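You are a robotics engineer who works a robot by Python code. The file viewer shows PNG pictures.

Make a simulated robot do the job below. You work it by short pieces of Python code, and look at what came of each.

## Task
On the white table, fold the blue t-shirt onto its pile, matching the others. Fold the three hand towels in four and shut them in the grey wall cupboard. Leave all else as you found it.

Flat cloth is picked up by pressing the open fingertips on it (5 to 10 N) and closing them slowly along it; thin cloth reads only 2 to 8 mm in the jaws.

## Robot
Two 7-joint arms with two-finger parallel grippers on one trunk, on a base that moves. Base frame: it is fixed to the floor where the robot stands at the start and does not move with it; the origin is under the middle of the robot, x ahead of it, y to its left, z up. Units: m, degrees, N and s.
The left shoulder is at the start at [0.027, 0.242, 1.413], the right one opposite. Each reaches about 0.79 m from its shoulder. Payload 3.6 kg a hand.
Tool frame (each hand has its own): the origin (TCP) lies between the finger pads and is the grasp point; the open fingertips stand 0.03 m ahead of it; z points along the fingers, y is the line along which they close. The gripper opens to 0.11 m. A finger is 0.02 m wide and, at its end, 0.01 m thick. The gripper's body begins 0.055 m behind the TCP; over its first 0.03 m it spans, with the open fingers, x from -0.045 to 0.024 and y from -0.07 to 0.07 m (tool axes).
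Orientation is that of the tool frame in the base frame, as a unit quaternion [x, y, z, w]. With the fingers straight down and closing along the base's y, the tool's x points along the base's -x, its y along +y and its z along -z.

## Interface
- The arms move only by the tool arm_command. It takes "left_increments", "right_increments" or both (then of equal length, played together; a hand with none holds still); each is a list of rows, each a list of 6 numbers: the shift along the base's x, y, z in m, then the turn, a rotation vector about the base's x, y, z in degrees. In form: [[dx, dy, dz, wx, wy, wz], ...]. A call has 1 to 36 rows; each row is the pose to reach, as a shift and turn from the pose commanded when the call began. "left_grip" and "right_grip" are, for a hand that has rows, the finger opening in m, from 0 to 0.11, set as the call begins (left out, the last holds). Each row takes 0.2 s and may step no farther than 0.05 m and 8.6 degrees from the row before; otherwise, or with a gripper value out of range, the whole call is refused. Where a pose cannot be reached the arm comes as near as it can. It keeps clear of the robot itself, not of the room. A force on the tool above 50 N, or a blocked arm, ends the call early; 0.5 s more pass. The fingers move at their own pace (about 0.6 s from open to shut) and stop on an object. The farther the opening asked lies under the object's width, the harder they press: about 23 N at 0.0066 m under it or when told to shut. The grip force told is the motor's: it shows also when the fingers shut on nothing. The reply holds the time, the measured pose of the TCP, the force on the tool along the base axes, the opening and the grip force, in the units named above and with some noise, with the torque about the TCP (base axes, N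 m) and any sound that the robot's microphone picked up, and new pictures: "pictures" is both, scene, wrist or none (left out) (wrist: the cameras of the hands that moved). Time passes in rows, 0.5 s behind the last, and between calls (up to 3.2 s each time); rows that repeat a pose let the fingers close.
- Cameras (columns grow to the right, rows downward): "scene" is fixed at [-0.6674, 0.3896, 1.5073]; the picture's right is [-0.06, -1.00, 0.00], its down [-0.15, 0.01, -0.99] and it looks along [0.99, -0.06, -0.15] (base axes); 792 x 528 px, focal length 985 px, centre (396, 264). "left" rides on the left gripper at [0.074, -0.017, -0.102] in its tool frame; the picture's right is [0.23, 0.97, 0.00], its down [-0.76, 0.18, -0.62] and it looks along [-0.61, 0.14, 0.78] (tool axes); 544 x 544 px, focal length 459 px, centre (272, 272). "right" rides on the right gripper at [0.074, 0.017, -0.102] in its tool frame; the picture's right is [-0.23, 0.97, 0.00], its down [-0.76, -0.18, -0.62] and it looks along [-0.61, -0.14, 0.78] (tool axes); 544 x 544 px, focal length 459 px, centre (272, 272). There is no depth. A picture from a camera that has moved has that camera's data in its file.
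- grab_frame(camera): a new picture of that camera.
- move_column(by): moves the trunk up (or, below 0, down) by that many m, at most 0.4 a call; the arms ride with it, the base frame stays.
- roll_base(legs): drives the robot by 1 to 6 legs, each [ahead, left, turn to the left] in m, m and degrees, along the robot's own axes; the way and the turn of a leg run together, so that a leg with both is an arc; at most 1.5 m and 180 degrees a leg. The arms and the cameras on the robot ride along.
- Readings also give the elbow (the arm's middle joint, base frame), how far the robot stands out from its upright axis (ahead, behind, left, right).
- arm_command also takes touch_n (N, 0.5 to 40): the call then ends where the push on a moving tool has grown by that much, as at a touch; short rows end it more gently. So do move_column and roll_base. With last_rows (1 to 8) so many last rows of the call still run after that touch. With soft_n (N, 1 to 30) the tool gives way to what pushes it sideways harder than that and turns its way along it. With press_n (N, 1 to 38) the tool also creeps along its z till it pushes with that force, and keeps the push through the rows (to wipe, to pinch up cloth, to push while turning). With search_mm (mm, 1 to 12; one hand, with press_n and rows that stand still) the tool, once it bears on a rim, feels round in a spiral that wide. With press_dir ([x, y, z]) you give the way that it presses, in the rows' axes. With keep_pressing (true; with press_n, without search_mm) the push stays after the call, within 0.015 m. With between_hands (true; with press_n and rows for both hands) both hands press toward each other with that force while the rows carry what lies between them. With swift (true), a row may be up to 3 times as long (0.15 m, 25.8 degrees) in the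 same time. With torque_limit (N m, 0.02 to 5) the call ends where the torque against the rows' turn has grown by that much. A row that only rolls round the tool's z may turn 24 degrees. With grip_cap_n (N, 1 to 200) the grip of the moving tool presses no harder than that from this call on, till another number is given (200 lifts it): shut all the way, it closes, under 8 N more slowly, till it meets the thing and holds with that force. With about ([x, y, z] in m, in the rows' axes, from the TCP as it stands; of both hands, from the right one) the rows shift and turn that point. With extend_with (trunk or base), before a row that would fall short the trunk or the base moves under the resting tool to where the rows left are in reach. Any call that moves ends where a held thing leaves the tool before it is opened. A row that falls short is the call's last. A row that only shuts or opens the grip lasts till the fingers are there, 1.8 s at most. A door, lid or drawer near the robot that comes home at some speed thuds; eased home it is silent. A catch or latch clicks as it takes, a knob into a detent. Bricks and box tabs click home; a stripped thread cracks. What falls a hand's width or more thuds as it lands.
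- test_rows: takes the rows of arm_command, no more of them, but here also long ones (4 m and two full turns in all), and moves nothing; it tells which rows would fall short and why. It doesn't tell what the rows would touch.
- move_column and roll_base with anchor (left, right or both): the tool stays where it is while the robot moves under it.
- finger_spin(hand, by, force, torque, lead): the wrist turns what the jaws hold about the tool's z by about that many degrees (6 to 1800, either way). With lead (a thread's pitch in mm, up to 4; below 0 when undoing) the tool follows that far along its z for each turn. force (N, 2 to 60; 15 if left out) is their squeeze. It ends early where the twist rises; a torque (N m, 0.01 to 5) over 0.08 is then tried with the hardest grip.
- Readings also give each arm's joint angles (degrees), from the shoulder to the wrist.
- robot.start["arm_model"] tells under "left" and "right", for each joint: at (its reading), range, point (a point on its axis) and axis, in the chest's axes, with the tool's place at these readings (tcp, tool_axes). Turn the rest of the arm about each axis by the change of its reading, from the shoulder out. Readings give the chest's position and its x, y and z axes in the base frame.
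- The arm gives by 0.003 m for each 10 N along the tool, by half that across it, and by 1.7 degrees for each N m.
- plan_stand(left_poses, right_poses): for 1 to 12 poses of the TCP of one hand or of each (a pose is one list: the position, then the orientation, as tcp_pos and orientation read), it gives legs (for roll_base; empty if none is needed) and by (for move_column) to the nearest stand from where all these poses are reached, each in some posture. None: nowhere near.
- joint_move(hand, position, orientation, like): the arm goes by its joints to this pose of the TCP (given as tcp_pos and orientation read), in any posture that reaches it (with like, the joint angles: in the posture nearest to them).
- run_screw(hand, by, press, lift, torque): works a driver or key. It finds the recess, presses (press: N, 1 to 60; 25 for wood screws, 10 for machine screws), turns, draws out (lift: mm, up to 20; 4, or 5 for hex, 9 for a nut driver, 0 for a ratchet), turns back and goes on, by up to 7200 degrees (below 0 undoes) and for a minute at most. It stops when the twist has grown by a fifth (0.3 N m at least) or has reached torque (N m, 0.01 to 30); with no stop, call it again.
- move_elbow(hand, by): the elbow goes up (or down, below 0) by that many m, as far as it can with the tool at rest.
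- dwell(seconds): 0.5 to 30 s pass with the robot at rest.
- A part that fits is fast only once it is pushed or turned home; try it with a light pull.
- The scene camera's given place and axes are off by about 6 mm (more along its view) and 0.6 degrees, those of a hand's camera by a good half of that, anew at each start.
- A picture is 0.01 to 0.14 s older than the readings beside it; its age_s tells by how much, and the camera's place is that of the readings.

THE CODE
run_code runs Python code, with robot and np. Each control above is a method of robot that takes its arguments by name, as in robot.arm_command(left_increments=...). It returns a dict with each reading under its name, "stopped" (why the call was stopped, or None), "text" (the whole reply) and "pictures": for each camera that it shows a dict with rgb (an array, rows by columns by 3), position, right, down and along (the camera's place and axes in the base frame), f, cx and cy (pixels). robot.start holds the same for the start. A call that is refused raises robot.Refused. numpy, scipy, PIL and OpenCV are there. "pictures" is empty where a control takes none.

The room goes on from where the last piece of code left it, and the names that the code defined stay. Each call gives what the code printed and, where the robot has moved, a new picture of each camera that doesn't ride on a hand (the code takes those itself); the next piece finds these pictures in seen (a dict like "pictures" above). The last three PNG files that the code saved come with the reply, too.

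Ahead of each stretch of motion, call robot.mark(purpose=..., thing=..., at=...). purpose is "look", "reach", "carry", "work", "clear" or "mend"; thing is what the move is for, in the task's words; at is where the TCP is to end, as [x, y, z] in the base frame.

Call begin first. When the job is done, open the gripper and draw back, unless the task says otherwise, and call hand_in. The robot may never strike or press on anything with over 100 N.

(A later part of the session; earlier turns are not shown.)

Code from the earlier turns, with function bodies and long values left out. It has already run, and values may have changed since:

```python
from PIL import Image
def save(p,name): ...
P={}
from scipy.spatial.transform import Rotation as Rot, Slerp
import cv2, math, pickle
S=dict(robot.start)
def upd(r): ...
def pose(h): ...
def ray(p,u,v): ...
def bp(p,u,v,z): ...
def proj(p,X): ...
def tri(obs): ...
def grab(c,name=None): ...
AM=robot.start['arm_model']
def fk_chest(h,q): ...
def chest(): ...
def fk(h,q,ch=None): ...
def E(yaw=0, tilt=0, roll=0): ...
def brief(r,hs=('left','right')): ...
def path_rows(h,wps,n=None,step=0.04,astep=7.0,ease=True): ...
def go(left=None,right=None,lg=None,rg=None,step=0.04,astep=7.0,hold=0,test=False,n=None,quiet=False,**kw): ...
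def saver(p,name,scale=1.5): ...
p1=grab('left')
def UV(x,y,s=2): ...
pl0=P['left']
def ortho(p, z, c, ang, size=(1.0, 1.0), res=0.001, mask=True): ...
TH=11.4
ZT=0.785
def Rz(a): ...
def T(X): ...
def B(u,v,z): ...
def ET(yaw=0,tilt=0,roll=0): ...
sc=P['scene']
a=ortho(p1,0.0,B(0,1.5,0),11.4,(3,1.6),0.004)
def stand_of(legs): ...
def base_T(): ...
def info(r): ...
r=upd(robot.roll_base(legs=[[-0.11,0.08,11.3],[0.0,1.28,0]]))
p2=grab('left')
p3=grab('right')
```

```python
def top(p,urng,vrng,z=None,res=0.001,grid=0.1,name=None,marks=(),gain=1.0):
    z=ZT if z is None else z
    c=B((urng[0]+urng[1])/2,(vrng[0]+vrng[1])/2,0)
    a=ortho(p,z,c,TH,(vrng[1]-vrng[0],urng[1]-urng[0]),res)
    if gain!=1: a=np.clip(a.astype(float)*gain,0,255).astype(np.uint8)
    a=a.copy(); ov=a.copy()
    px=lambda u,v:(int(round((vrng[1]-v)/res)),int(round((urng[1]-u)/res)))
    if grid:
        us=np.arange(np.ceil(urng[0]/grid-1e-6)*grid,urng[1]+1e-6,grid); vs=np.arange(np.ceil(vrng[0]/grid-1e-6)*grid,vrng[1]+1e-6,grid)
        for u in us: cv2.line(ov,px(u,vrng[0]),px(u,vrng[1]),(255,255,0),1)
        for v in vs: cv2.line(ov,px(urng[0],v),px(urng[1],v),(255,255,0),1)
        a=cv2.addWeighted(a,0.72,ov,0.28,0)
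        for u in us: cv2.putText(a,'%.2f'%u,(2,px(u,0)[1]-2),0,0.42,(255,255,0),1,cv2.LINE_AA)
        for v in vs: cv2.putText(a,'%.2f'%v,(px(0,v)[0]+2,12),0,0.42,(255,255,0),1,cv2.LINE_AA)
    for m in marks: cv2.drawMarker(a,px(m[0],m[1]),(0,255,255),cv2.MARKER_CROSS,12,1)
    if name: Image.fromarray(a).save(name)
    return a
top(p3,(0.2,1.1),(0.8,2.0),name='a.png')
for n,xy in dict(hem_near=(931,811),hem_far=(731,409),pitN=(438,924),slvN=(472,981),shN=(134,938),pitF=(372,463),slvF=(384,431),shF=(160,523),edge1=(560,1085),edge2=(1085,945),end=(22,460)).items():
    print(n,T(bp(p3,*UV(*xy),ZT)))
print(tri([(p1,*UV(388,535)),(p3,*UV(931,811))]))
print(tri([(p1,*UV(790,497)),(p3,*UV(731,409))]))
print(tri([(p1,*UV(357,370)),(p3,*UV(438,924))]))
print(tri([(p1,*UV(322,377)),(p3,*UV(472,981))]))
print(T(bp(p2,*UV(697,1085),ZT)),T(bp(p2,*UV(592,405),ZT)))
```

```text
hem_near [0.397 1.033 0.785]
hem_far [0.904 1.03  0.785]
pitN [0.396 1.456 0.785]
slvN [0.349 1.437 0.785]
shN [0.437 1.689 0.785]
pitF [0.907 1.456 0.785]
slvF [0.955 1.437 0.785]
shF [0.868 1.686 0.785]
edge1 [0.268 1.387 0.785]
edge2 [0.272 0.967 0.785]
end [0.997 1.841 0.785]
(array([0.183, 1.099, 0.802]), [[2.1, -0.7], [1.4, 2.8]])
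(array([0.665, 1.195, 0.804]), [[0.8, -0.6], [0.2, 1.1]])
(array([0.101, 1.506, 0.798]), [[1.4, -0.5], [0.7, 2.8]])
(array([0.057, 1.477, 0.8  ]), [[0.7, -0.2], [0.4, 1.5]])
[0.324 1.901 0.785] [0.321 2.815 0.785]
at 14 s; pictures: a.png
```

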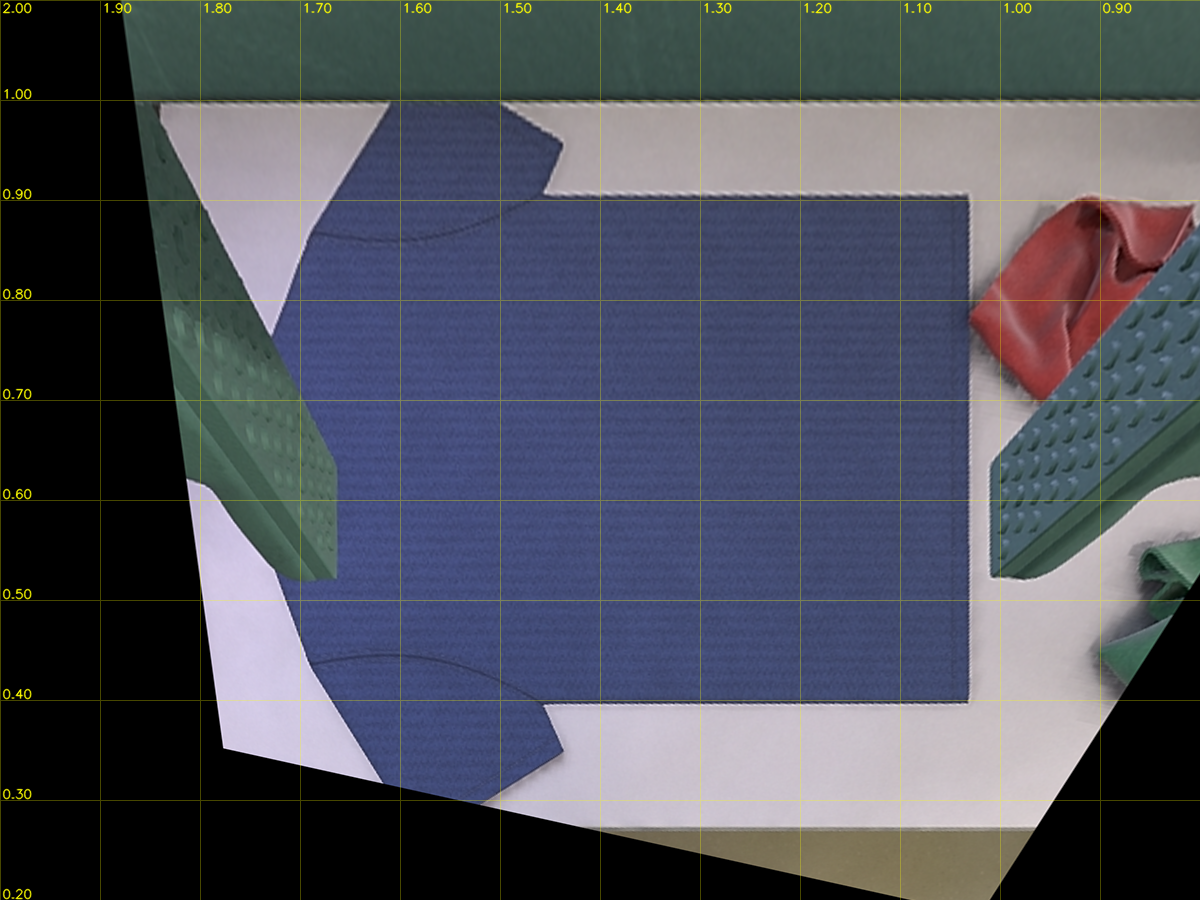

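```python
ZT=0.80
from scipy.optimize import least_squares
LIM=np.array(AM['left']['range'])
def mkchest(u,v,z,hd=0):
    return B(u,v,z), Rz(TH+hd).as_matrix()
def ik(h,p,Q,ch,q0,wq=0.0005):
    Rm=Q.as_matrix(); q0=np.array(q0,float)
    def f(q):
        pp,R,_=fk(h,q,ch)
        return np.concatenate([(pp-p)*10,Rot.from_matrix(R@Rm.T).as_rotvec()*2,wq*np.radians(q-q0)*10])
    r=least_squares(f,np.clip(q0,LIM[:,0]+1.1,LIM[:,1]-1.1),bounds=(LIM[:,0]+1,LIM[:,1]-1),x_scale=30,max_nfev=60)
    e=f(r.x); return r.x,np.linalg.norm(e[:3])/10,np.degrees(np.linalg.norm(e[3:6])/2)
ch=mkchest(0.08,1.35,1.2)
for h,v in (('left',1.6),('right',1.08)):
  for q0 in ([30,30,-30,80,60,90,0],[30,30,-30,80,-60,-90,0],[30,30,-30,80,120,-90,0],[30,30,-30,80,-120,90,0]):
    for yaw in (0,-90 if h=='left' else 90):
        q,e,ea=ik(h,B(0.45,v,0.9),ET(yaw),ch,q0)
        print(h,yaw,q.round(0),round(e,3),round(ea,1),T(fk(h,q,ch)[2][3]))
```

```text
left 0 [  32.   42.  -47.  125.  163.  144. -171.] 0.026 16.8 [0.246 1.783 1.   ]
left -90 [ 17. -22.  16. 117.  75. 163. -13.] 0.019 6.7 [0.211 1.482 0.929]
left 0 [  17.  -22.   16.  117.   42. -163.   44.] 0.019 6.6 [0.211 1.482 0.929]
left -90 [  17.  -22.   16.  117.   42. -163.  -46.] 0.019 6.7 [0.211 1.482 0.929]
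left 0 [  46.   52.  -57.  116.  106. -120.   96.] 0.0 0.0 [0.264 1.821 1.065]
left -90 [  41.   49.  -50.  116.  108. -127.    8.] 0.0 0.0 [0.259 1.813 1.046]
left 0 [  36.   47.  -40.  111. -163.  133.  171.] 0.014 8.8 [0.252 1.805 1.03 ]
left -90 [  41.   49.  -50.  116. -163.  127.   98.] 0.0 0.0 [0.258 1.812 1.044]
right 0 [-58. 146.  21. 116. 111. -42.  71.] 0.0 0.0 [0.338 0.942 1.319]
right 90 [ 19. -22.  21. 117.  74. 163. -17.] 0.018 6.1 [0.223 1.215 0.933]
right 0 [  19.  -22.   21.  117.   40. -163.   39.] 0.018 6.1 [0.222 1.215 0.933]
right 90 [  19.  -22.   21.  117.   40. -163.  -51.] 0.018 6.1 [0.223 1.215 0.933]
right 0 [  44.   54.  -55.  116.  106. -120.   93.] 0.0 0.0 [0.253 0.869 1.067]
right 90 [  39.   52.  -48.  116.  107. -126.    5.] 0.0 0.0 [0.248 0.877 1.049]
right 0 [  34.   49.  -38.  112. -163.  132.  171.] 0.011 7.0 [0.242 0.885 1.032]
right 90 [  38.   51.  -46.  116. -163.  127.   94.] 0.0 0.0 [0.246 0.879 1.044]
at 14 s; pictures: none, as the robot has not moved
```

```python
robot.mark(purpose='reach',thing='blue t-shirt',at=B(0.3,1.58,1.14).tolist())
r=upd(robot.move_column(by=-0.2)); brief(r); info(r)
print(T(S['chest position']))
p4=grab('right'); saver(p4,'b.png',2)
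```

```text
t 16.8 stopped: None
  left [-0.147, 1.7446, 1.1252] [-0.681, 0.722, 0.102, 0.075] F [-0.8, 0.2, 0.6] w 0.1099 0.2 q [169.5, 76.3, -145.0, 136.7, 147.4, -128.5, 172.6] el [-0.375, 1.866, 1.29]
  right [-0.0428, 1.4253, 1.2375] [-0.105, 0.994, 0.0, 0.001] F [0.0, 0.0, 0.1] w 0.1099 0.0 q [134.7, 6.1, -90.1, 93.5, -89.0, 111.7, -128.5] el [-0.016, 1.138, 1.4021]
  ! the left hand was carried 0.014 m aside
{'robot x, y, heading': [-0.3738, 1.3137, 12.0], 'stands out': [0.4, 0.31, 0.61, 0.31], 'chest position': [-0.3303, 1.3222, 1.214], 'chest axes': [[0.9702, 0.2082, -0.1242], [-0.2098, 0.9777, -0.0002], [0.1214, 0.0262, 0.9923]], 'trunk travel left (down, up)': [-0.327, 0.436]} base uv (array([-0.107,  1.362]), 0.6)
[-0.062  1.361  1.214]
at 17 s; pictures: scene, b.png
```

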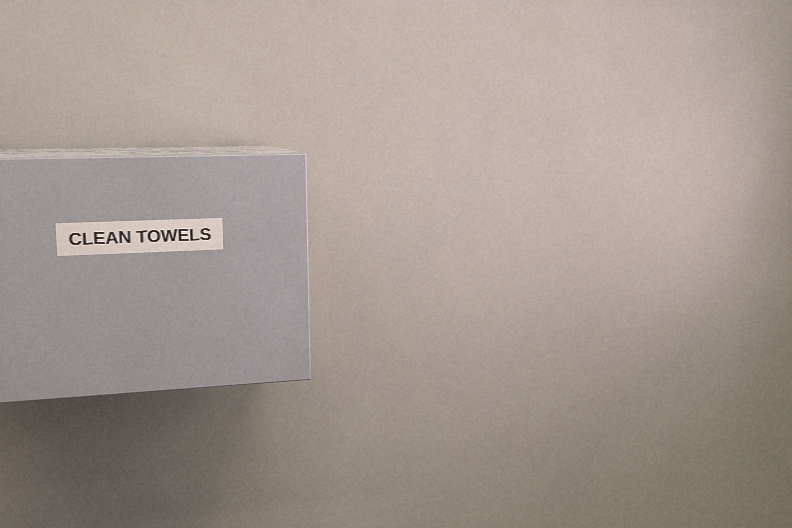

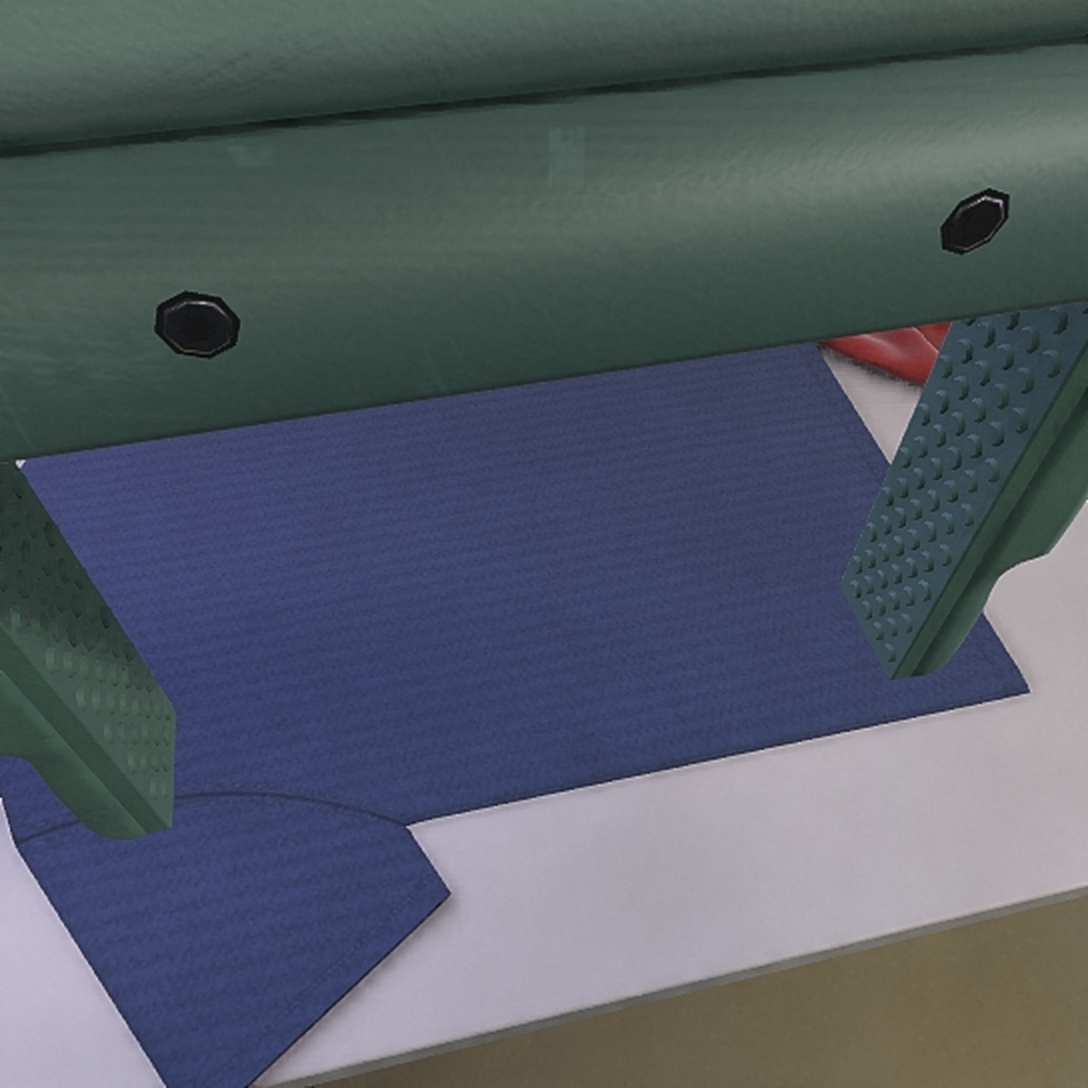

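```python
for a,b in (((931,811),(1029,692)),((438,924),(407,826)),((472,981),(451,894)),((134,938),(18,845))):
    X,e=tri([(p3,*UV(*a)),(p4,*UV(*b))]); print(T(X),e)
for n,xy in dict(hem_near=(931,811),hem_far=(731,409),pitN=(438,924),slvN=(472,981),shN=(134,938),pitF=(372,463),slvF=(384,431),shF=(160,523),edge1=(560,1085),edge2=(1085,945)).items():
    print(n,T(bp(p3,*UV(*xy),ZT)))
top(p4,(0.15,0.8),(0.9,1.9),name='a.png')
for n,xy in dict(p1=(28,692),p2=(385,695),p3=(418,403),c1=(360,389),c2=(212,392),cn=(265,400),cv=(262,456)).items(): print(n,T(bp(pl0,*UV(*xy),0.82)))
a=top(pl0,(0.55,1.08),(0.33,0.8),z=0.82,res=0.0006,grid=0.05,name='b.png',gain=1.5)
```

```text
[0.394 1.039 0.797] [[0.1, 0.1], [-0.2, -0.1]]
[0.392 1.456 0.798] [[0.4, -0.1], [-0.5, 0.2]]
[0.346 1.437 0.799] [[0.1, -0.0], [-0.1, 0.0]]
[0.433 1.687 0.792] [[0.3, -0.4], [-0.5, 0.5]]
hem_near [0.393 1.04  0.8  ]
hem_far [0.889 1.038 0.8  ]
pitN [0.391 1.455 0.8  ]
slvN [0.345 1.437 0.8  ]
shN [0.431 1.684 0.8  ]
pitF [0.892 1.455 0.8  ]
slvF [0.94  1.437 0.8  ]
shF [0.854 1.68  0.8  ]
edge1 [0.266 1.388 0.8  ]
edge2 [0.27  0.976 0.8  ]
p1 [0.632 0.708 0.82 ]
p2 [0.637 0.435 0.82 ]
p3 [0.963 0.446 0.82 ]
c1 [0.982 0.506 0.82 ]
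c2 [0.973 0.653 0.82 ]
cn [0.963 0.597 0.82 ]
cv [0.886 0.584 0.82 ]
at 17 s; pictures: a.png, b.png
```

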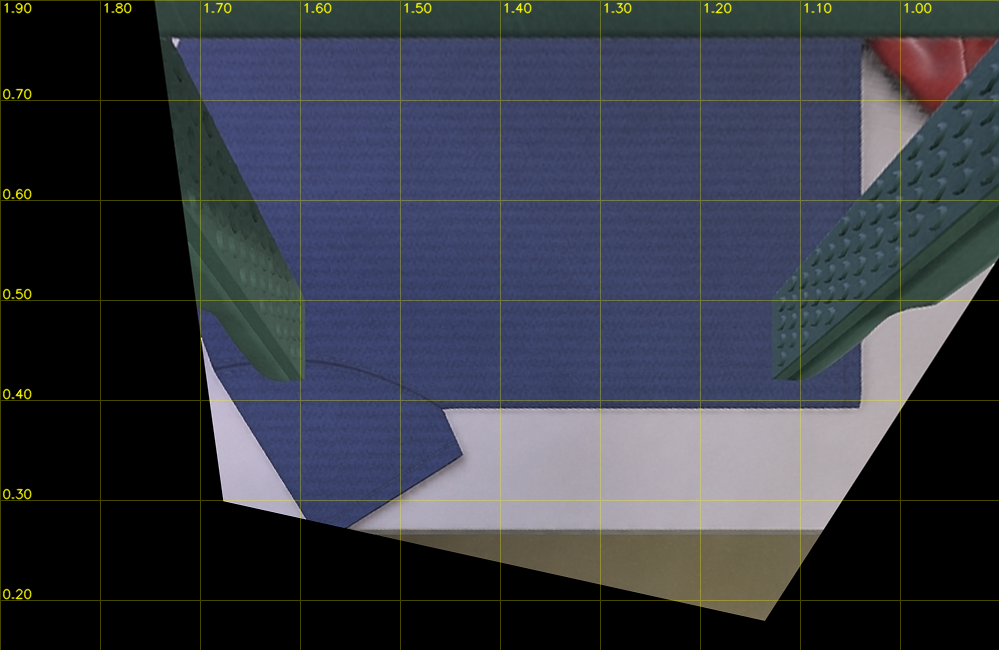

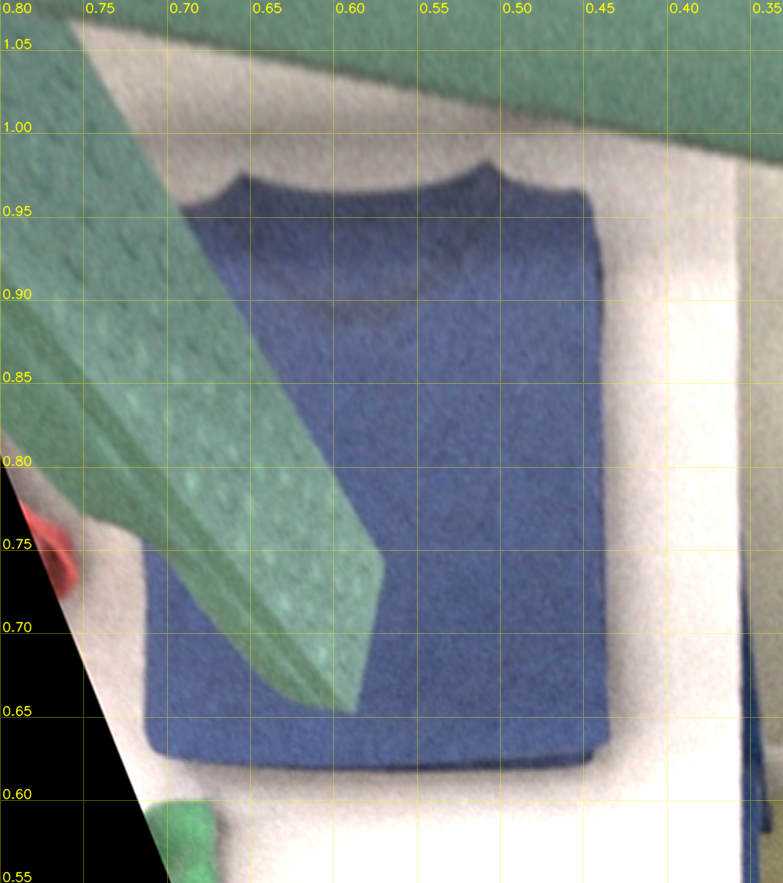

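```python
ZT=0.798
ub,vb=base_T()[0]
for tilt in (0,30,45):
  for du in (0.55,0.6,0.65,0.7,0.75,0.8,0.85):
    r=robot.plan_stand(left_poses=[[*B(ub+du,vb+0.25,0.83),*ET(0,tilt).as_quat()]])
    print(tilt,du,r.get('legs'),r.get('by'))
print(robot.test_rows(right_increments=[[*B(0.3,-0.25,-0.4),0,0,0]])['text'])
```

```text
0 0.55 [] -0.1
0 0.6 [] -0.2
0 0.65 [[0.15, 0.0, 0.0]] 0.0
0 0.7 [[0.15, 0.0, 0.0]] -0.1
0 0.75 [[0.225, 0.0, 0.0]] -0.1
0 0.8 [[0.3, 0.0, 0.0]] 0.0
0 0.85 [[0.225, 0.0, 0.0], [0.0, 0.0, -15.0]] -0.1
30 0.55 [] 0.0
30 0.6 [] -0.1
30 0.65 [] -0.1
30 0.7 [] -0.2
30 0.75 [] -0.3
30 0.8 [[0.15, 0.0, 0.0]] -0.1
30 0.85 [[0.225, 0.0, 0.0]] -0.1
45 0.55 [] 0.0
45 0.6 [] 0.0
45 0.65 [] -0.1
45 0.7 [] -0.2
45 0.75 [] -0.2
45 0.8 [] -0.3
45 0.85 [[0.075, 0.0, 0.0]] -0.3
right hand would fall short: row 1 (row 1: joint 7 at its end (1 is at the shoulder); short by 0.05 m and 0.0 degrees; the last pose is in reach with the trunk moved by -0.1 m; with extend_with the robot looks for a place from which the rows are in reach)
at 17 s; pictures: scene
```

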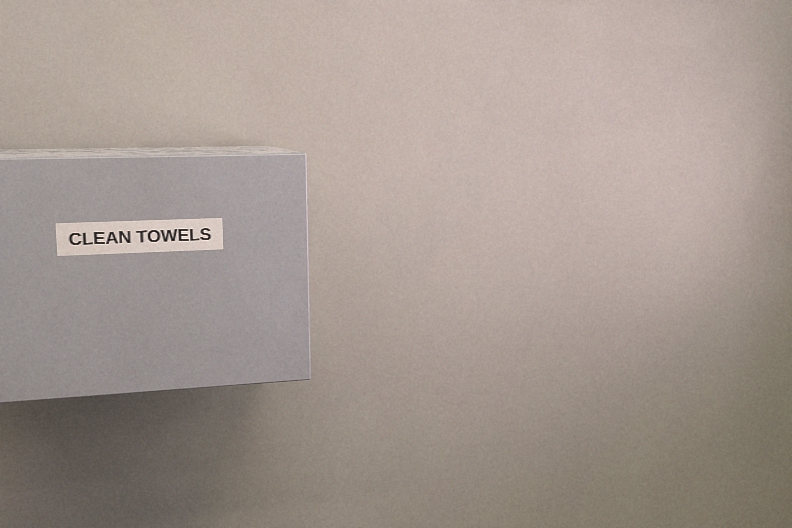

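```python
ch=chest()
for h,pp,yaw in (('right',(0.27,1.06,1.05),115),('right',(0.40,1.06,0.83),90),('left',(0.33,1.78,1.08),-90),('left',(0.29,1.58,0.83),-90),('left',(0.29,1.58,0.83),-60)):
    for q0 in ([30,50,-50,116,108,-120,8],[10,40,-30,116,108,-120,8],[60,70,-70,116,108,-110,8]):
        q,e,ea=ik(h,B(*pp),ET(yaw),ch,q0)
        print(h,pp,yaw,q.round(0),round(e,3),round(ea,1),T(fk(h,q,ch)[2][3]))
```

```text
right (0.27, 1.06, 1.05) 115 [  64.   66.  -46.  128.  142. -140.   -4.] 0.0 0.0 [0.098 0.846 1.148]
right (0.27, 1.06, 1.05) 115 [  59.   63.  -39.  128.  145. -147.    1.] 0.0 0.0 [0.101 0.851 1.134]
right (0.27, 1.06, 1.05) 115 [  78.   70.  -63.  128.  136. -127.  -12.] 0.0 0.0 [0.094 0.838 1.182]
right (0.4, 1.06, 0.83) 90 [  46.   40.  -45.   84.   90. -112.  -24.] 0.0 0.0 [0.138 0.938 1.028]
right (0.4, 1.06, 0.83) 90 [  40.   34.  -32.   84.   86. -122.  -24.] 0.0 0.0 [0.129 0.962 1.   ]
right (0.4, 1.06, 0.83) 90 [ 59.  46. -68.  84.  95. -97. -24.] 0.0 0.0 [0.155 0.916 1.076]
left (0.33, 1.78, 1.08) -90 [  70.   68.  -45.  103.  142. -145.   -3.] 0.0 0.0 [0.081 1.886 1.168]
left (0.33, 1.78, 1.08) -90 [  65.   66.  -38.  103.  145. -151.    2.] 0.0 0.0 [0.084 1.883 1.156]
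left (0.33, 1.78, 1.08) -90 [  83.   71.  -62.  103.  138. -133.  -11.] 0.0 0.0 [0.074 1.892 1.195]
left (0.29, 1.58, 0.83) -90 [  37.   41.  -50.  111.   89. -120.    2.] 0.0 0.0 [0.092 1.791 1.002]
left (0.29, 1.58, 0.83) -90 [  28.   33.  -37.  111.   89. -132.    2.] 0.0 0.0 [0.07  1.761 0.968]
left (0.29, 1.58, 0.83) -90 [  54.   47.  -73.  111.   90. -103.    2.] 0.0 0.0 [0.127 1.816 1.06 ]
left (0.29, 1.58, 0.83) -60 [  37.   41.  -50.  111.   89. -120.   32.] 0.0 0.0 [0.092 1.79  1.002]
left (0.29, 1.58, 0.83) -60 [  28.   33.  -37.  111.   89. -133.   32.] 0.0 0.0 [0.07  1.76  0.967]
left (0.29, 1.58, 0.83) -60 [  54.   47.  -73.  111.   90. -103.   32.] 0.0 0.0 [0.127 1.816 1.06 ]
at 17 s; pictures: none, as the robot has not moved
```

```python
def jm(h,p,Q,like=None):
    kw={} if like is None else dict(like=[float(x) for x in like])
    r=upd(robot.joint_move(hand=h,position=[float(x) for x in p],orientation=[float(x) for x in Q.as_quat()],**kw)); brief(r,[h]); return r
robot.mark(purpose='reach',thing='blue t-shirt',at=B(0.33,1.80,1.08).tolist())
jm('left',B(0.36,1.82,1.08),ET(-90),[80,70,-60,103,138,-133,-10])
robot.mark(purpose='reach',thing='blue t-shirt',at=B(0.27,1.06,1.05).tolist())
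jm('right',B(0.27,1.06,1.05),ET(118),[78,70,-63,128,136,-127,-12])
info(0)
p5=grab('left'); saver(p5,'a.png',2)
p6=grab('right'); saver(p6,'b.png',2)
```

```text
t 21.2 stopped: None
  left [-0.0069, 1.8557, 1.0794] [0.634, 0.773, -0.001, 0.001] F [0.4, 0.2, 0.0] w 0.1099 0.0 q [82.0, 68.2, -59.2, 90.7, 135.3, -135.7, -19.7] el [-0.2851, 1.866, 1.1899]
t 26.1 stopped: None
  right [0.0561, 1.0924, 1.0501] [0.904, -0.427, 0.0, 0.001] F [0.1, 0.0, -0.1] w 0.1099 0.0 q [79.6, 69.9, -63.7, 127.9, 136.1, -126.6, -15.7] el [-0.0741, 0.8387, 1.183]
{'robot x, y, heading': [-0.3738, 1.3137, 12.0], 'stands out': [0.54, 0.31, 0.59, 0.6], 'chest position': [-0.3294, 1.3221, 1.2132], 'chest axes': [[0.9701, 0.2081, -0.1252], [-0.2098, 0.9778, 0.0], [0.1224, 0.0263, 0.9921]], 'trunk travel left (down, up)': [-0.327, 0.436]} base uv (array([-0.107,  1.362]), 0.6)
at 26 s; pictures: scene, a.png, b.png
```

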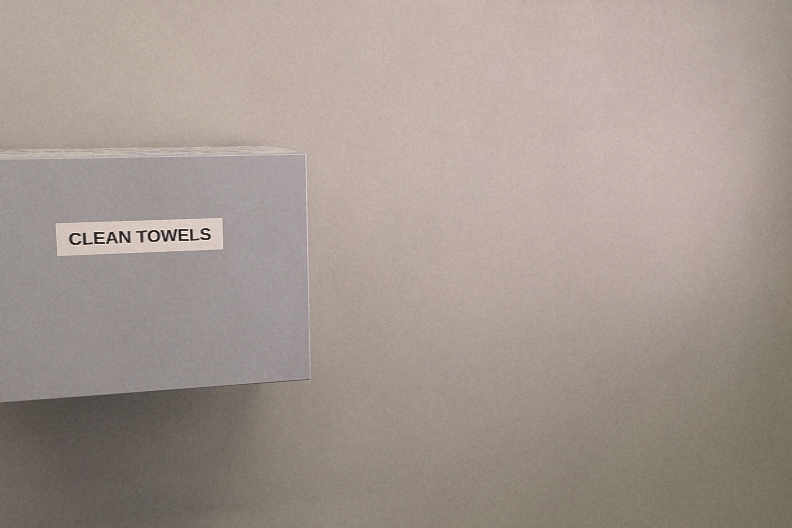

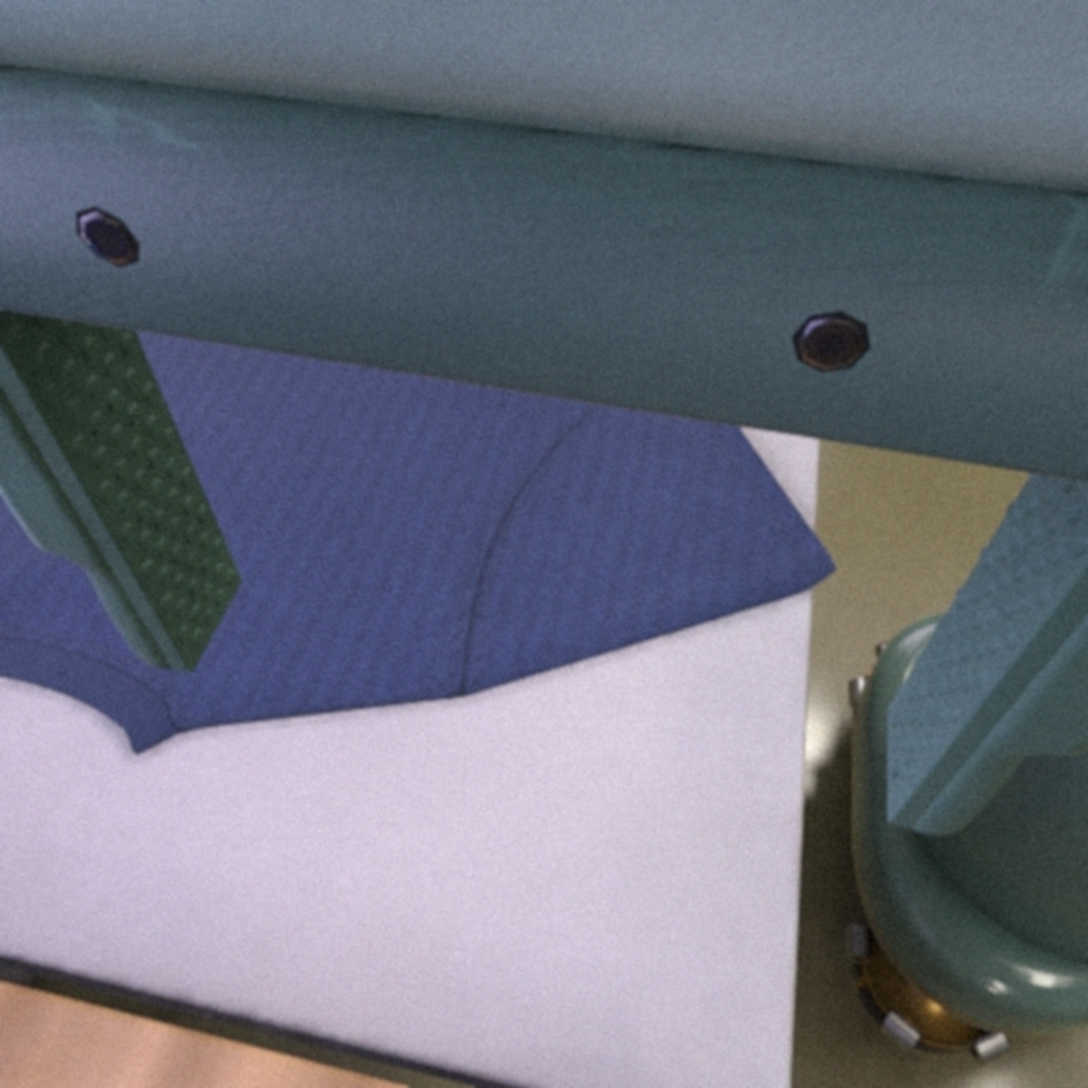

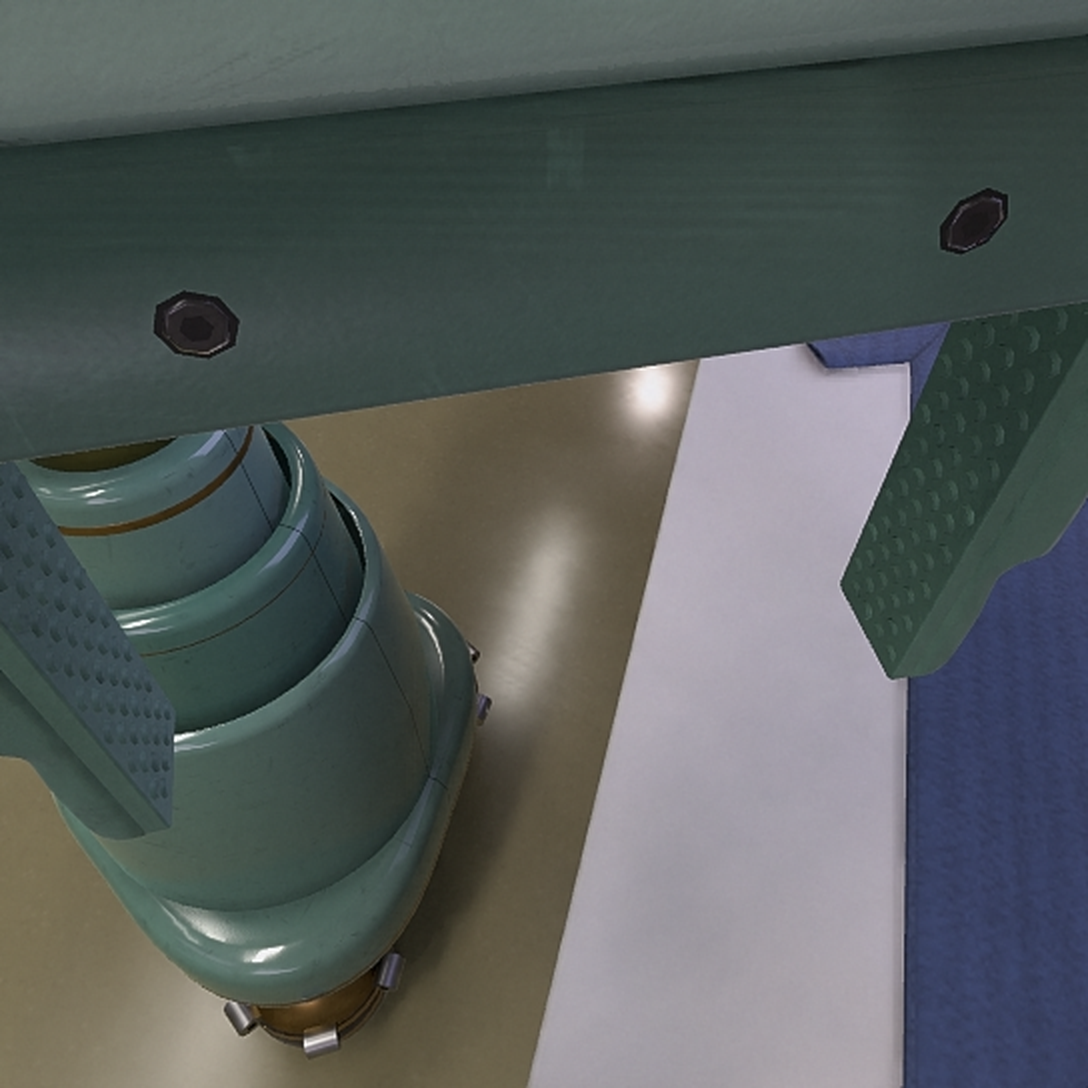

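```python
def onv(p,u,v,vv):
    o=T(p['position']); d=T(ray(p,u,v)); return o+d*(vv-o[1])/d[1]
for xy in [(232,432),(243,455),(278,527),(300,533),(330,612),(358,618),(432,778),(446,790)]:
    X=onv(p6,*UV(*xy),vb); print(xy,X,'ahead',round(X[0]-ub,3))
for xy in [(395,970),(322,1045),(487,710)]: print(T(bp(p6,*UV(*xy),0.06))-[ub,vb,0])
for n,xy in dict(tip=(835,569),sh=(463,695),neck=(177,732),col=(137,753),colmid=(0,677),edge=(795,1000),edge2=(818,445),end=(0,957),end2=(500,1080)).items(): print(n,T(bp(p5,*UV(*xy),ZT)))
for n,xy in dict(pit=(910,364),slv=(828,366),side=(904,1080),edge=(530,1080),edge2=(701,362)).items(): print(n,T(bp(p6,*UV(*xy),ZT)))
top(p5,(0.2,0.8),(1.4,1.95),name='a.png')
```

```text
(232, 432) [-0.025  1.362  0.715] ahead 0.082
(243, 455) [-0.023  1.362  0.694] ahead 0.084
(278, 527) [-0.015  1.362  0.618] ahead 0.091
(300, 533) [0.002 1.362 0.616] ahead 0.109
(330, 612) [0.006 1.362 0.512] ahead 0.113
(358, 618) [0.031 1.362 0.513] ahead 0.138
(432, 778) [0.067 1.362 0.217] ahead 0.174
(446, 790) [0.081 1.362 0.194] ahead 0.188
[ 0.171 -0.162  0.06 ]
[ 0.122 -0.251  0.06 ]
[0.175 0.173 0.06 ]
tip [0.259 1.579 0.798]
sh [0.428 1.695 0.798]
neck [0.551 1.743 0.798]
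col [0.563 1.756 0.798]
colmid [0.647 1.735 0.798]
edge [0.268 1.793 0.798]
edge2 [0.272 1.489 0.798]
end [0.573 1.848 0.798]
end2 [0.371 1.844 0.798]
pit [0.391 1.443 0.798]
slv [0.345 1.429 0.798]
side [0.395 1.067 0.798]
edge [0.273 1.035 0.798]
edge2 [0.273 1.413 0.798]
at 26 s; pictures: a.png
```

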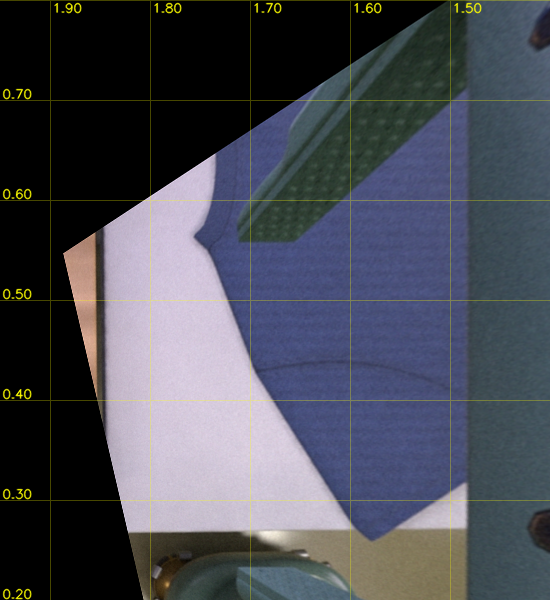

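```python
ZC=ZT+0.03   # TCP height with the tips on the table
robot.mark(purpose='reach',thing='blue t-shirt',at=B(0.30,1.572,ZC).tolist())
L=[(B(0.302,1.572,ZC+0.025),ET(-90))]; Rr=[(B(0.419,1.058,ZC+0.025),ET(90))]
t=go(left=L,right=Rr,test=True)
if 'every row' in t:
    go(left=L,right=Rr,lg=0.045,rg=0.045)
    p7=grab('left'); saver(p7,'a.png',2)
    p8=grab('right'); saver(p8,'b.png',2)
    a=top(p7,(0.22,0.42),(1.45,1.68),res=0.0004,grid=0.02,marks=[(0.302,1.572)]); b=top(p8,(0.32,0.52),(0.97,1.2),res=0.0004,grid=0.02,marks=[(0.419,1.058)])
    Image.fromarray(np.hstack([a,b])).save('c.png')
```

```text
10 every row is in reach
t 28.7 stopped: None
  left [-0.0149, 1.5999, 0.8533] [0.632, 0.775, 0.001, -0.003] F [0.0, 0.0, 0.0] w 0.0447 0.0 q [56.6, 45.6, -71.4, 111.5, 95.0, -108.5, 5.8] el [-0.2209, 1.8009, 1.063]
  right [0.2013, 1.1199, 0.8522] [0.775, -0.631, 0.001, 0.001] F [0.0, 0.0, 0.1] w 0.0452 0.0 q [61.1, 44.5, -64.6, 82.1, 97.5, -102.8, -24.6] el [-0.0201, 0.9371, 1.079]
  ! left joints allow a turn about the tool's z of: [180.0, -160.0]
  ! right joints allow a turn about the tool's z of: [200.0, -140.0]
Traceback (most recent call last):
  File "code18", line 11, in <module>
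    Image.fromarray(np.hstack([a,b])).save('c.png')
                    ~~~~~~~~~^^^^^^^
ValueError: all the input array dimensions except for the concatenation axis must match exactly, but along dimension 0, the array at index 0 has size 499 and the array at index 1 has size 500
at 29 s; pictures: scene, a.png, b.png
```

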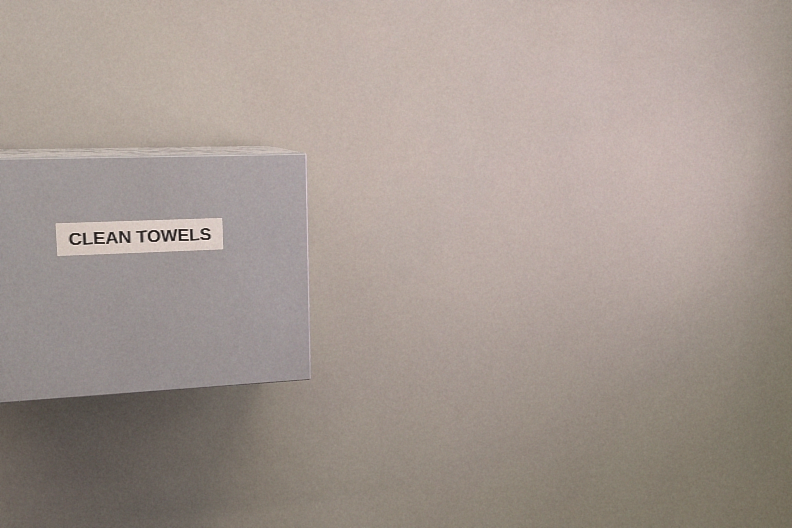

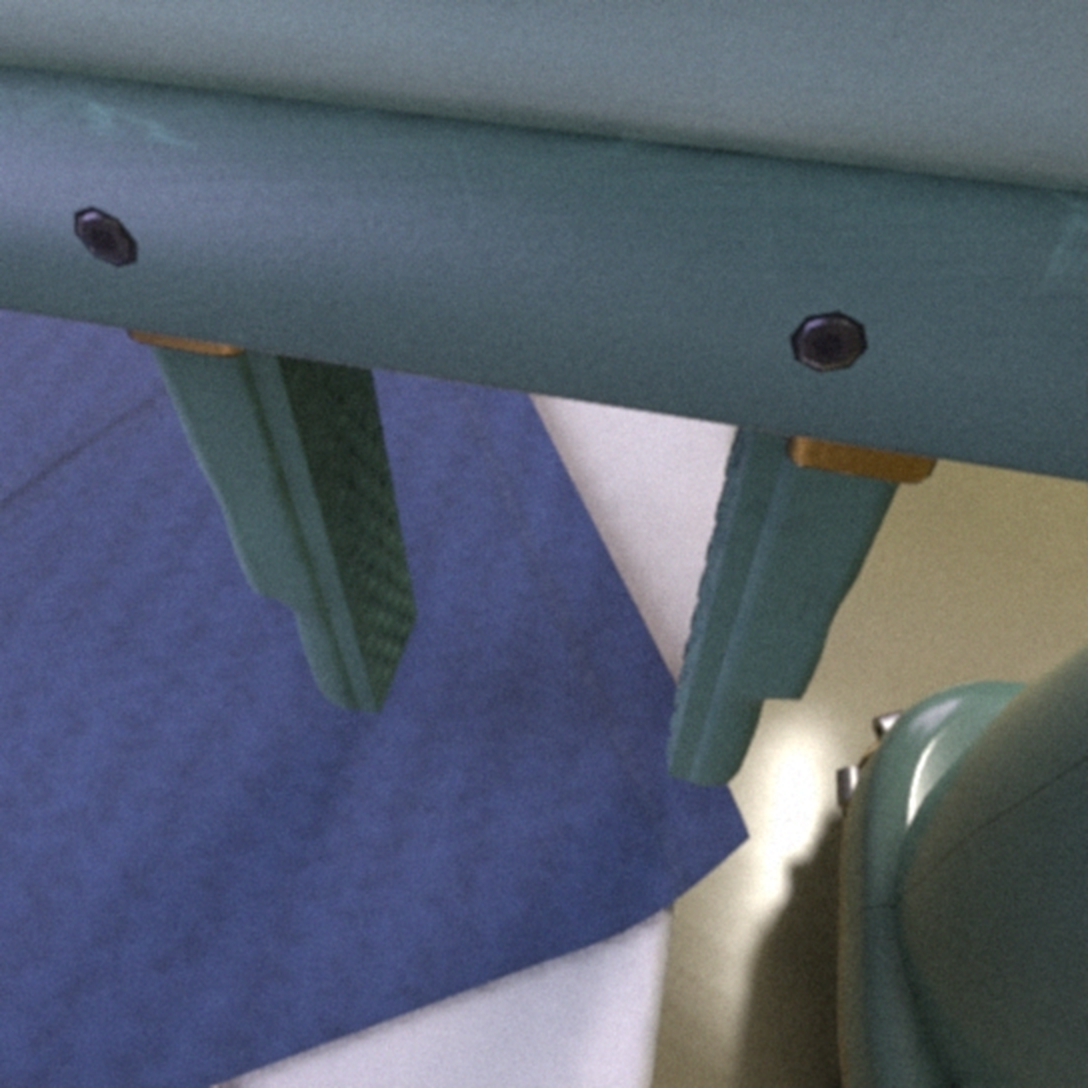

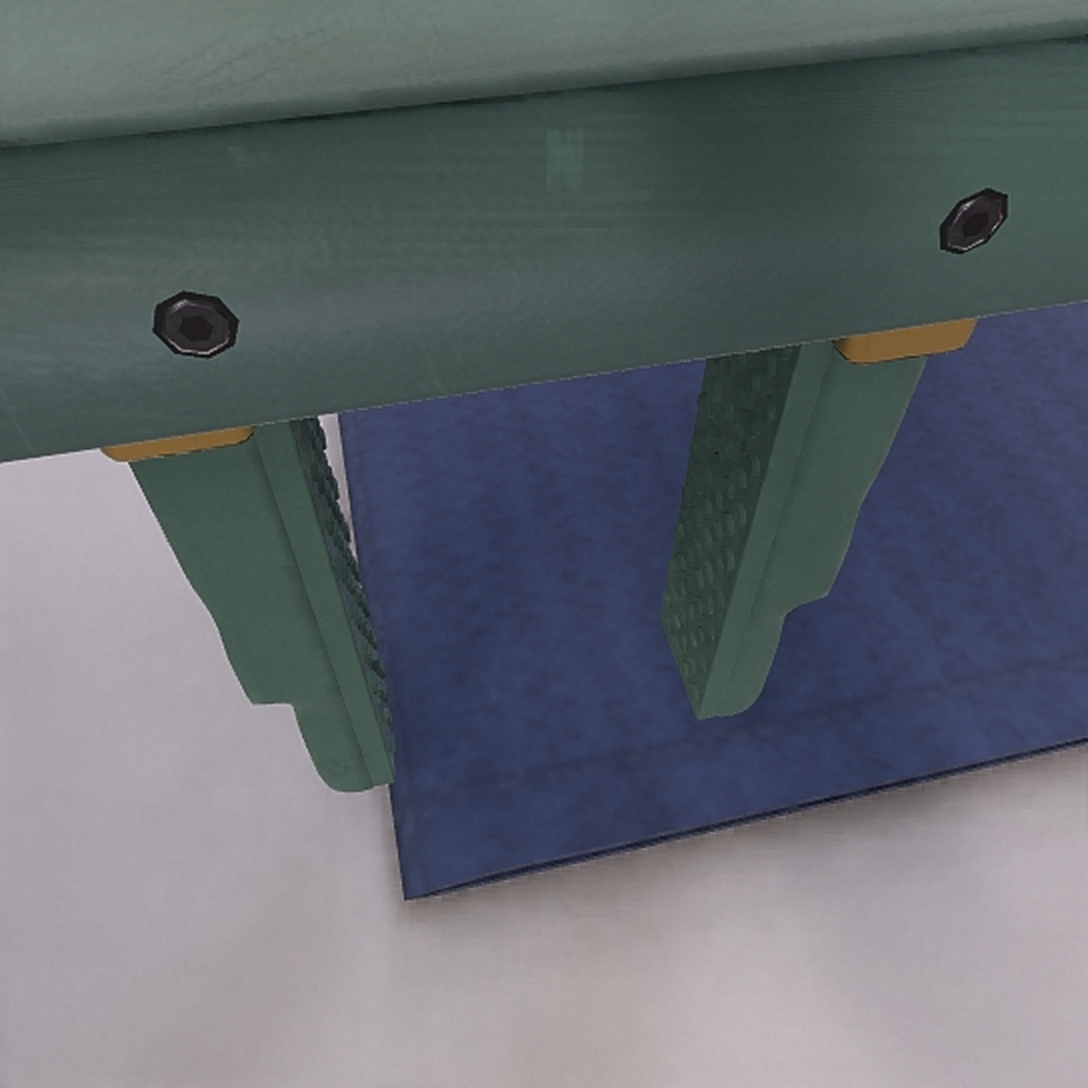

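```python
def hcat(*ims):
    H=max(i.shape[0] for i in ims); return np.hstack([np.pad(i,((0,H-i.shape[0]),(0,4),(0,0))) for i in ims])
Image.fromarray(hcat(a,b)).save('c.png')
print(T(bp(p7,*UV(748,835),ZT)),T(bp(p7,*UV(668,950),ZT)),T(bp(p8,*UV(405,898),ZT)))
print(tri([(p8,*UV(405,898)),(p3,*UV(931,811)),(p4,*UV(1029,692))]))
print(T(tri([(p7,*UV(748,835)),(p5,*UV(835,569))])[0]))
```

```text
[0.263 1.579 0.798] [0.274 1.601 0.798] [0.391 1.037 0.798]
(array([0.18 , 1.096, 0.797]), [[-5.3, 4.1], [-0.4, -0.4], [-0.8, -0.7]])
[0.262 1.58  0.8  ]
at 29 s; pictures: c.png
```

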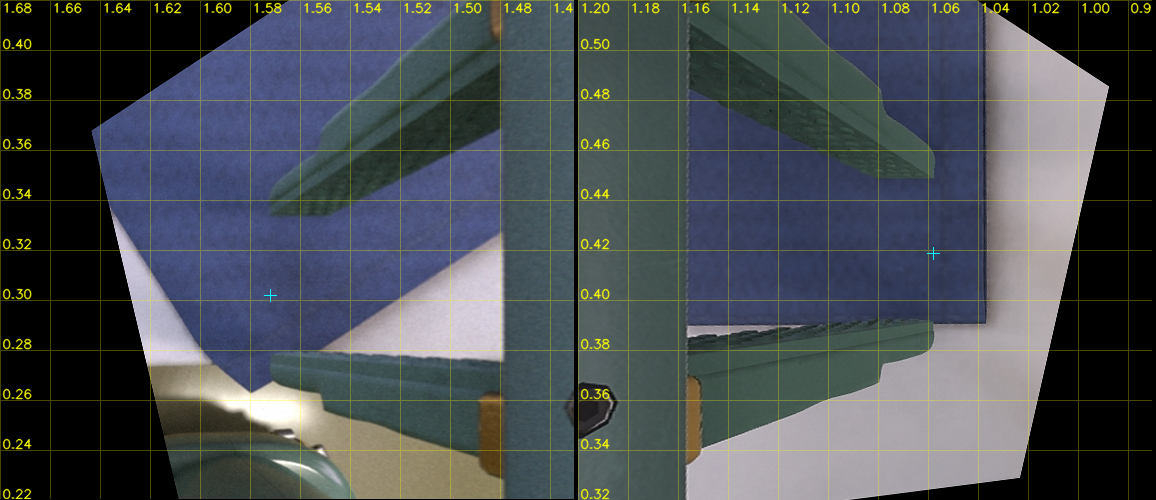

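```python
def Tp(h): return T(S[h+'_tcp_pos'])
def still(hs,n=3,quiet=False,**kw):
    a={h+'_increments':[[0]*6]*n for h in hs}
    r=upd(robot.arm_command(**a,**kw))
    if not quiet: brief(r,hs)
    return r
go(left=[(B(0.304,1.576,ZC+0.004),ET(-90))],right=[(B(0.419,1.055,ZC+0.004),ET(90))],step=0.012,press_n=7,hold=5)
print(Tp('left'),Tp('right'))
```

```text
t 30.5 stopped: None
  left [-0.014, 1.6045, 0.8312] [0.632, 0.775, -0.001, 0.004] F [-0.5, -1.1, 6.7] w 0.0447 0.2 q [53.6, 45.4, -70.8, 108.7, 90.8, -104.3, 1.3] el [-0.228, 1.799, 1.053]
  right [0.2019, 1.1176, 0.8297] [0.773, -0.635, -0.001, -0.004] F [-0.8, 1.1, 5.7] w 0.0452 0.0 q [58.8, 43.4, -64.2, 79.0, 94.5, -98.8, -27.8] el [-0.0238, 0.941, 1.069]
  ! left joints allow a turn about the tool's z of: [170.0, -170.0]
  ! right joints allow a turn about the tool's z of: [200.0, -140.0]
[0.303 1.576 0.831] [0.419 1.056 0.83 ]
at 31 s; pictures: scene
```

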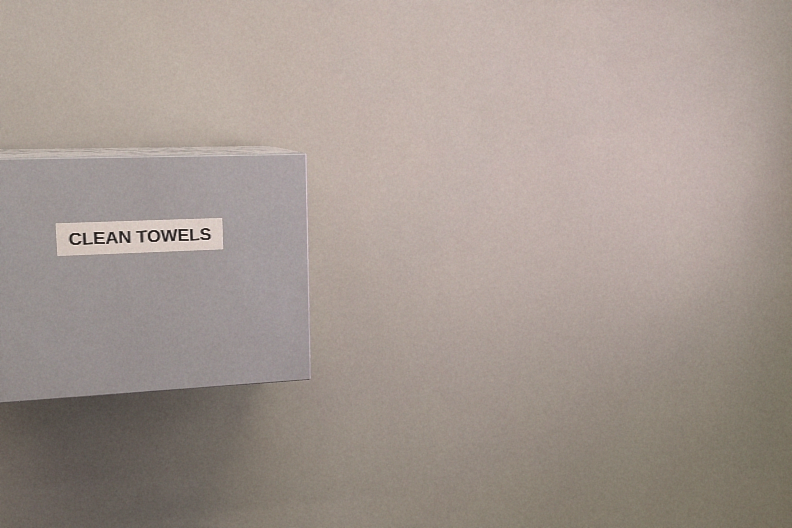

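```python
r=still(['left','right'],6,left_grip=0.0,right_grip=0.0,press_n=7,grip_cap_n=20)
def both(name='a.png',s=1.3,hs=('left','right')):
    ps=[grab(h) for h in hs]
    ims=[np.array(Image.fromarray(p['rgb']).rotate(180).resize((int(544*s),)*2,Image.LANCZOS)) for p in ps]
    Image.fromarray(hcat(*ims)).save(name); return ps
pL,pR=both()
```

```text
t 33.1 stopped: None
  left [-0.0134, 1.6049, 0.8313] [0.635, 0.772, 0.002, 0.004] F [0.7, 0.6, 6.1] w 0.0038 23.2 q [53.6, 45.4, -70.9, 108.9, 90.3, -104.3, 1.0] el [-0.2279, 1.799, 1.0539]
  right [0.2018, 1.1177, 0.8298] [0.771, -0.637, 0.001, -0.003] F [0.6, -0.3, 7.3] w 0.0043 23.4 q [58.9, 43.3, -64.3, 79.2, 94.3, -99.1, -27.1] el [-0.023, 0.941, 1.0689]
  ! left joints allow a turn about the tool's z of: [170.0, -170.0]
  ! right joints allow a turn about the tool's z of: [200.0, -140.0]
at 33 s; pictures: scene, a.png
```

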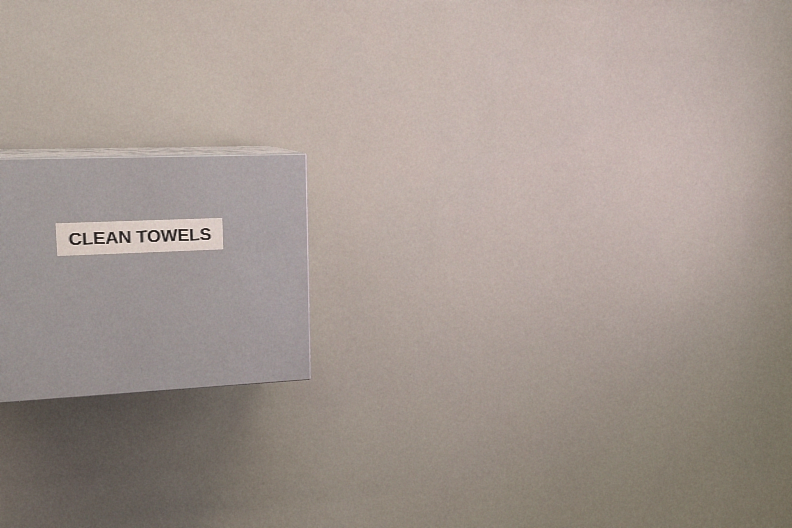

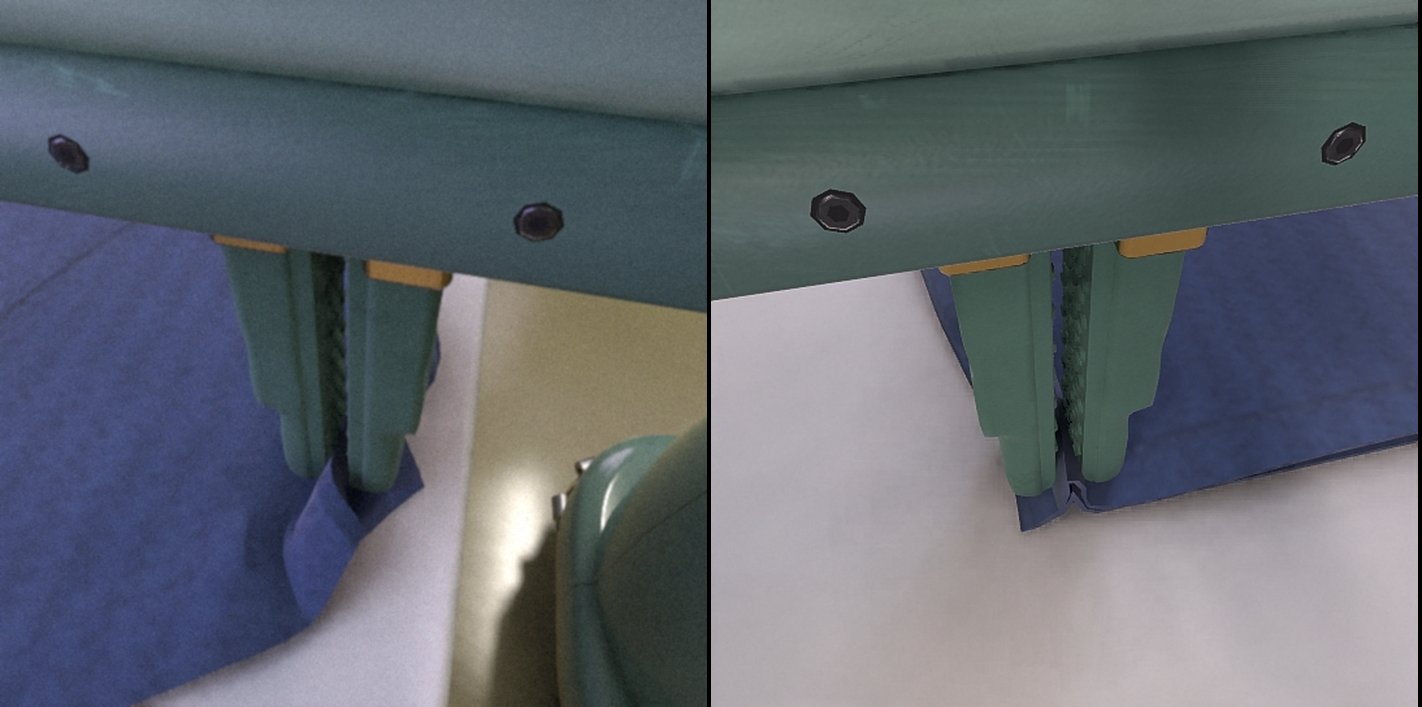

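```python
a=top(pL,(0.24,0.5),(1.42,1.70),res=0.0005,grid=0.02); b=top(p4,(0.24,0.5),(1.42,1.70),res=0.0005,grid=0.02)
c=top(p7,(0.24,0.5),(1.42,1.70),res=0.0005,grid=0.02)
d=top(pR,(0.34,0.6),(0.98,1.26),res=0.0005,grid=0.02)
Image.fromarray(np.vstack([hcat(a,b),hcat(c,d)])).save('c.png')
```

```text
at 33 s; pictures: c.png
```

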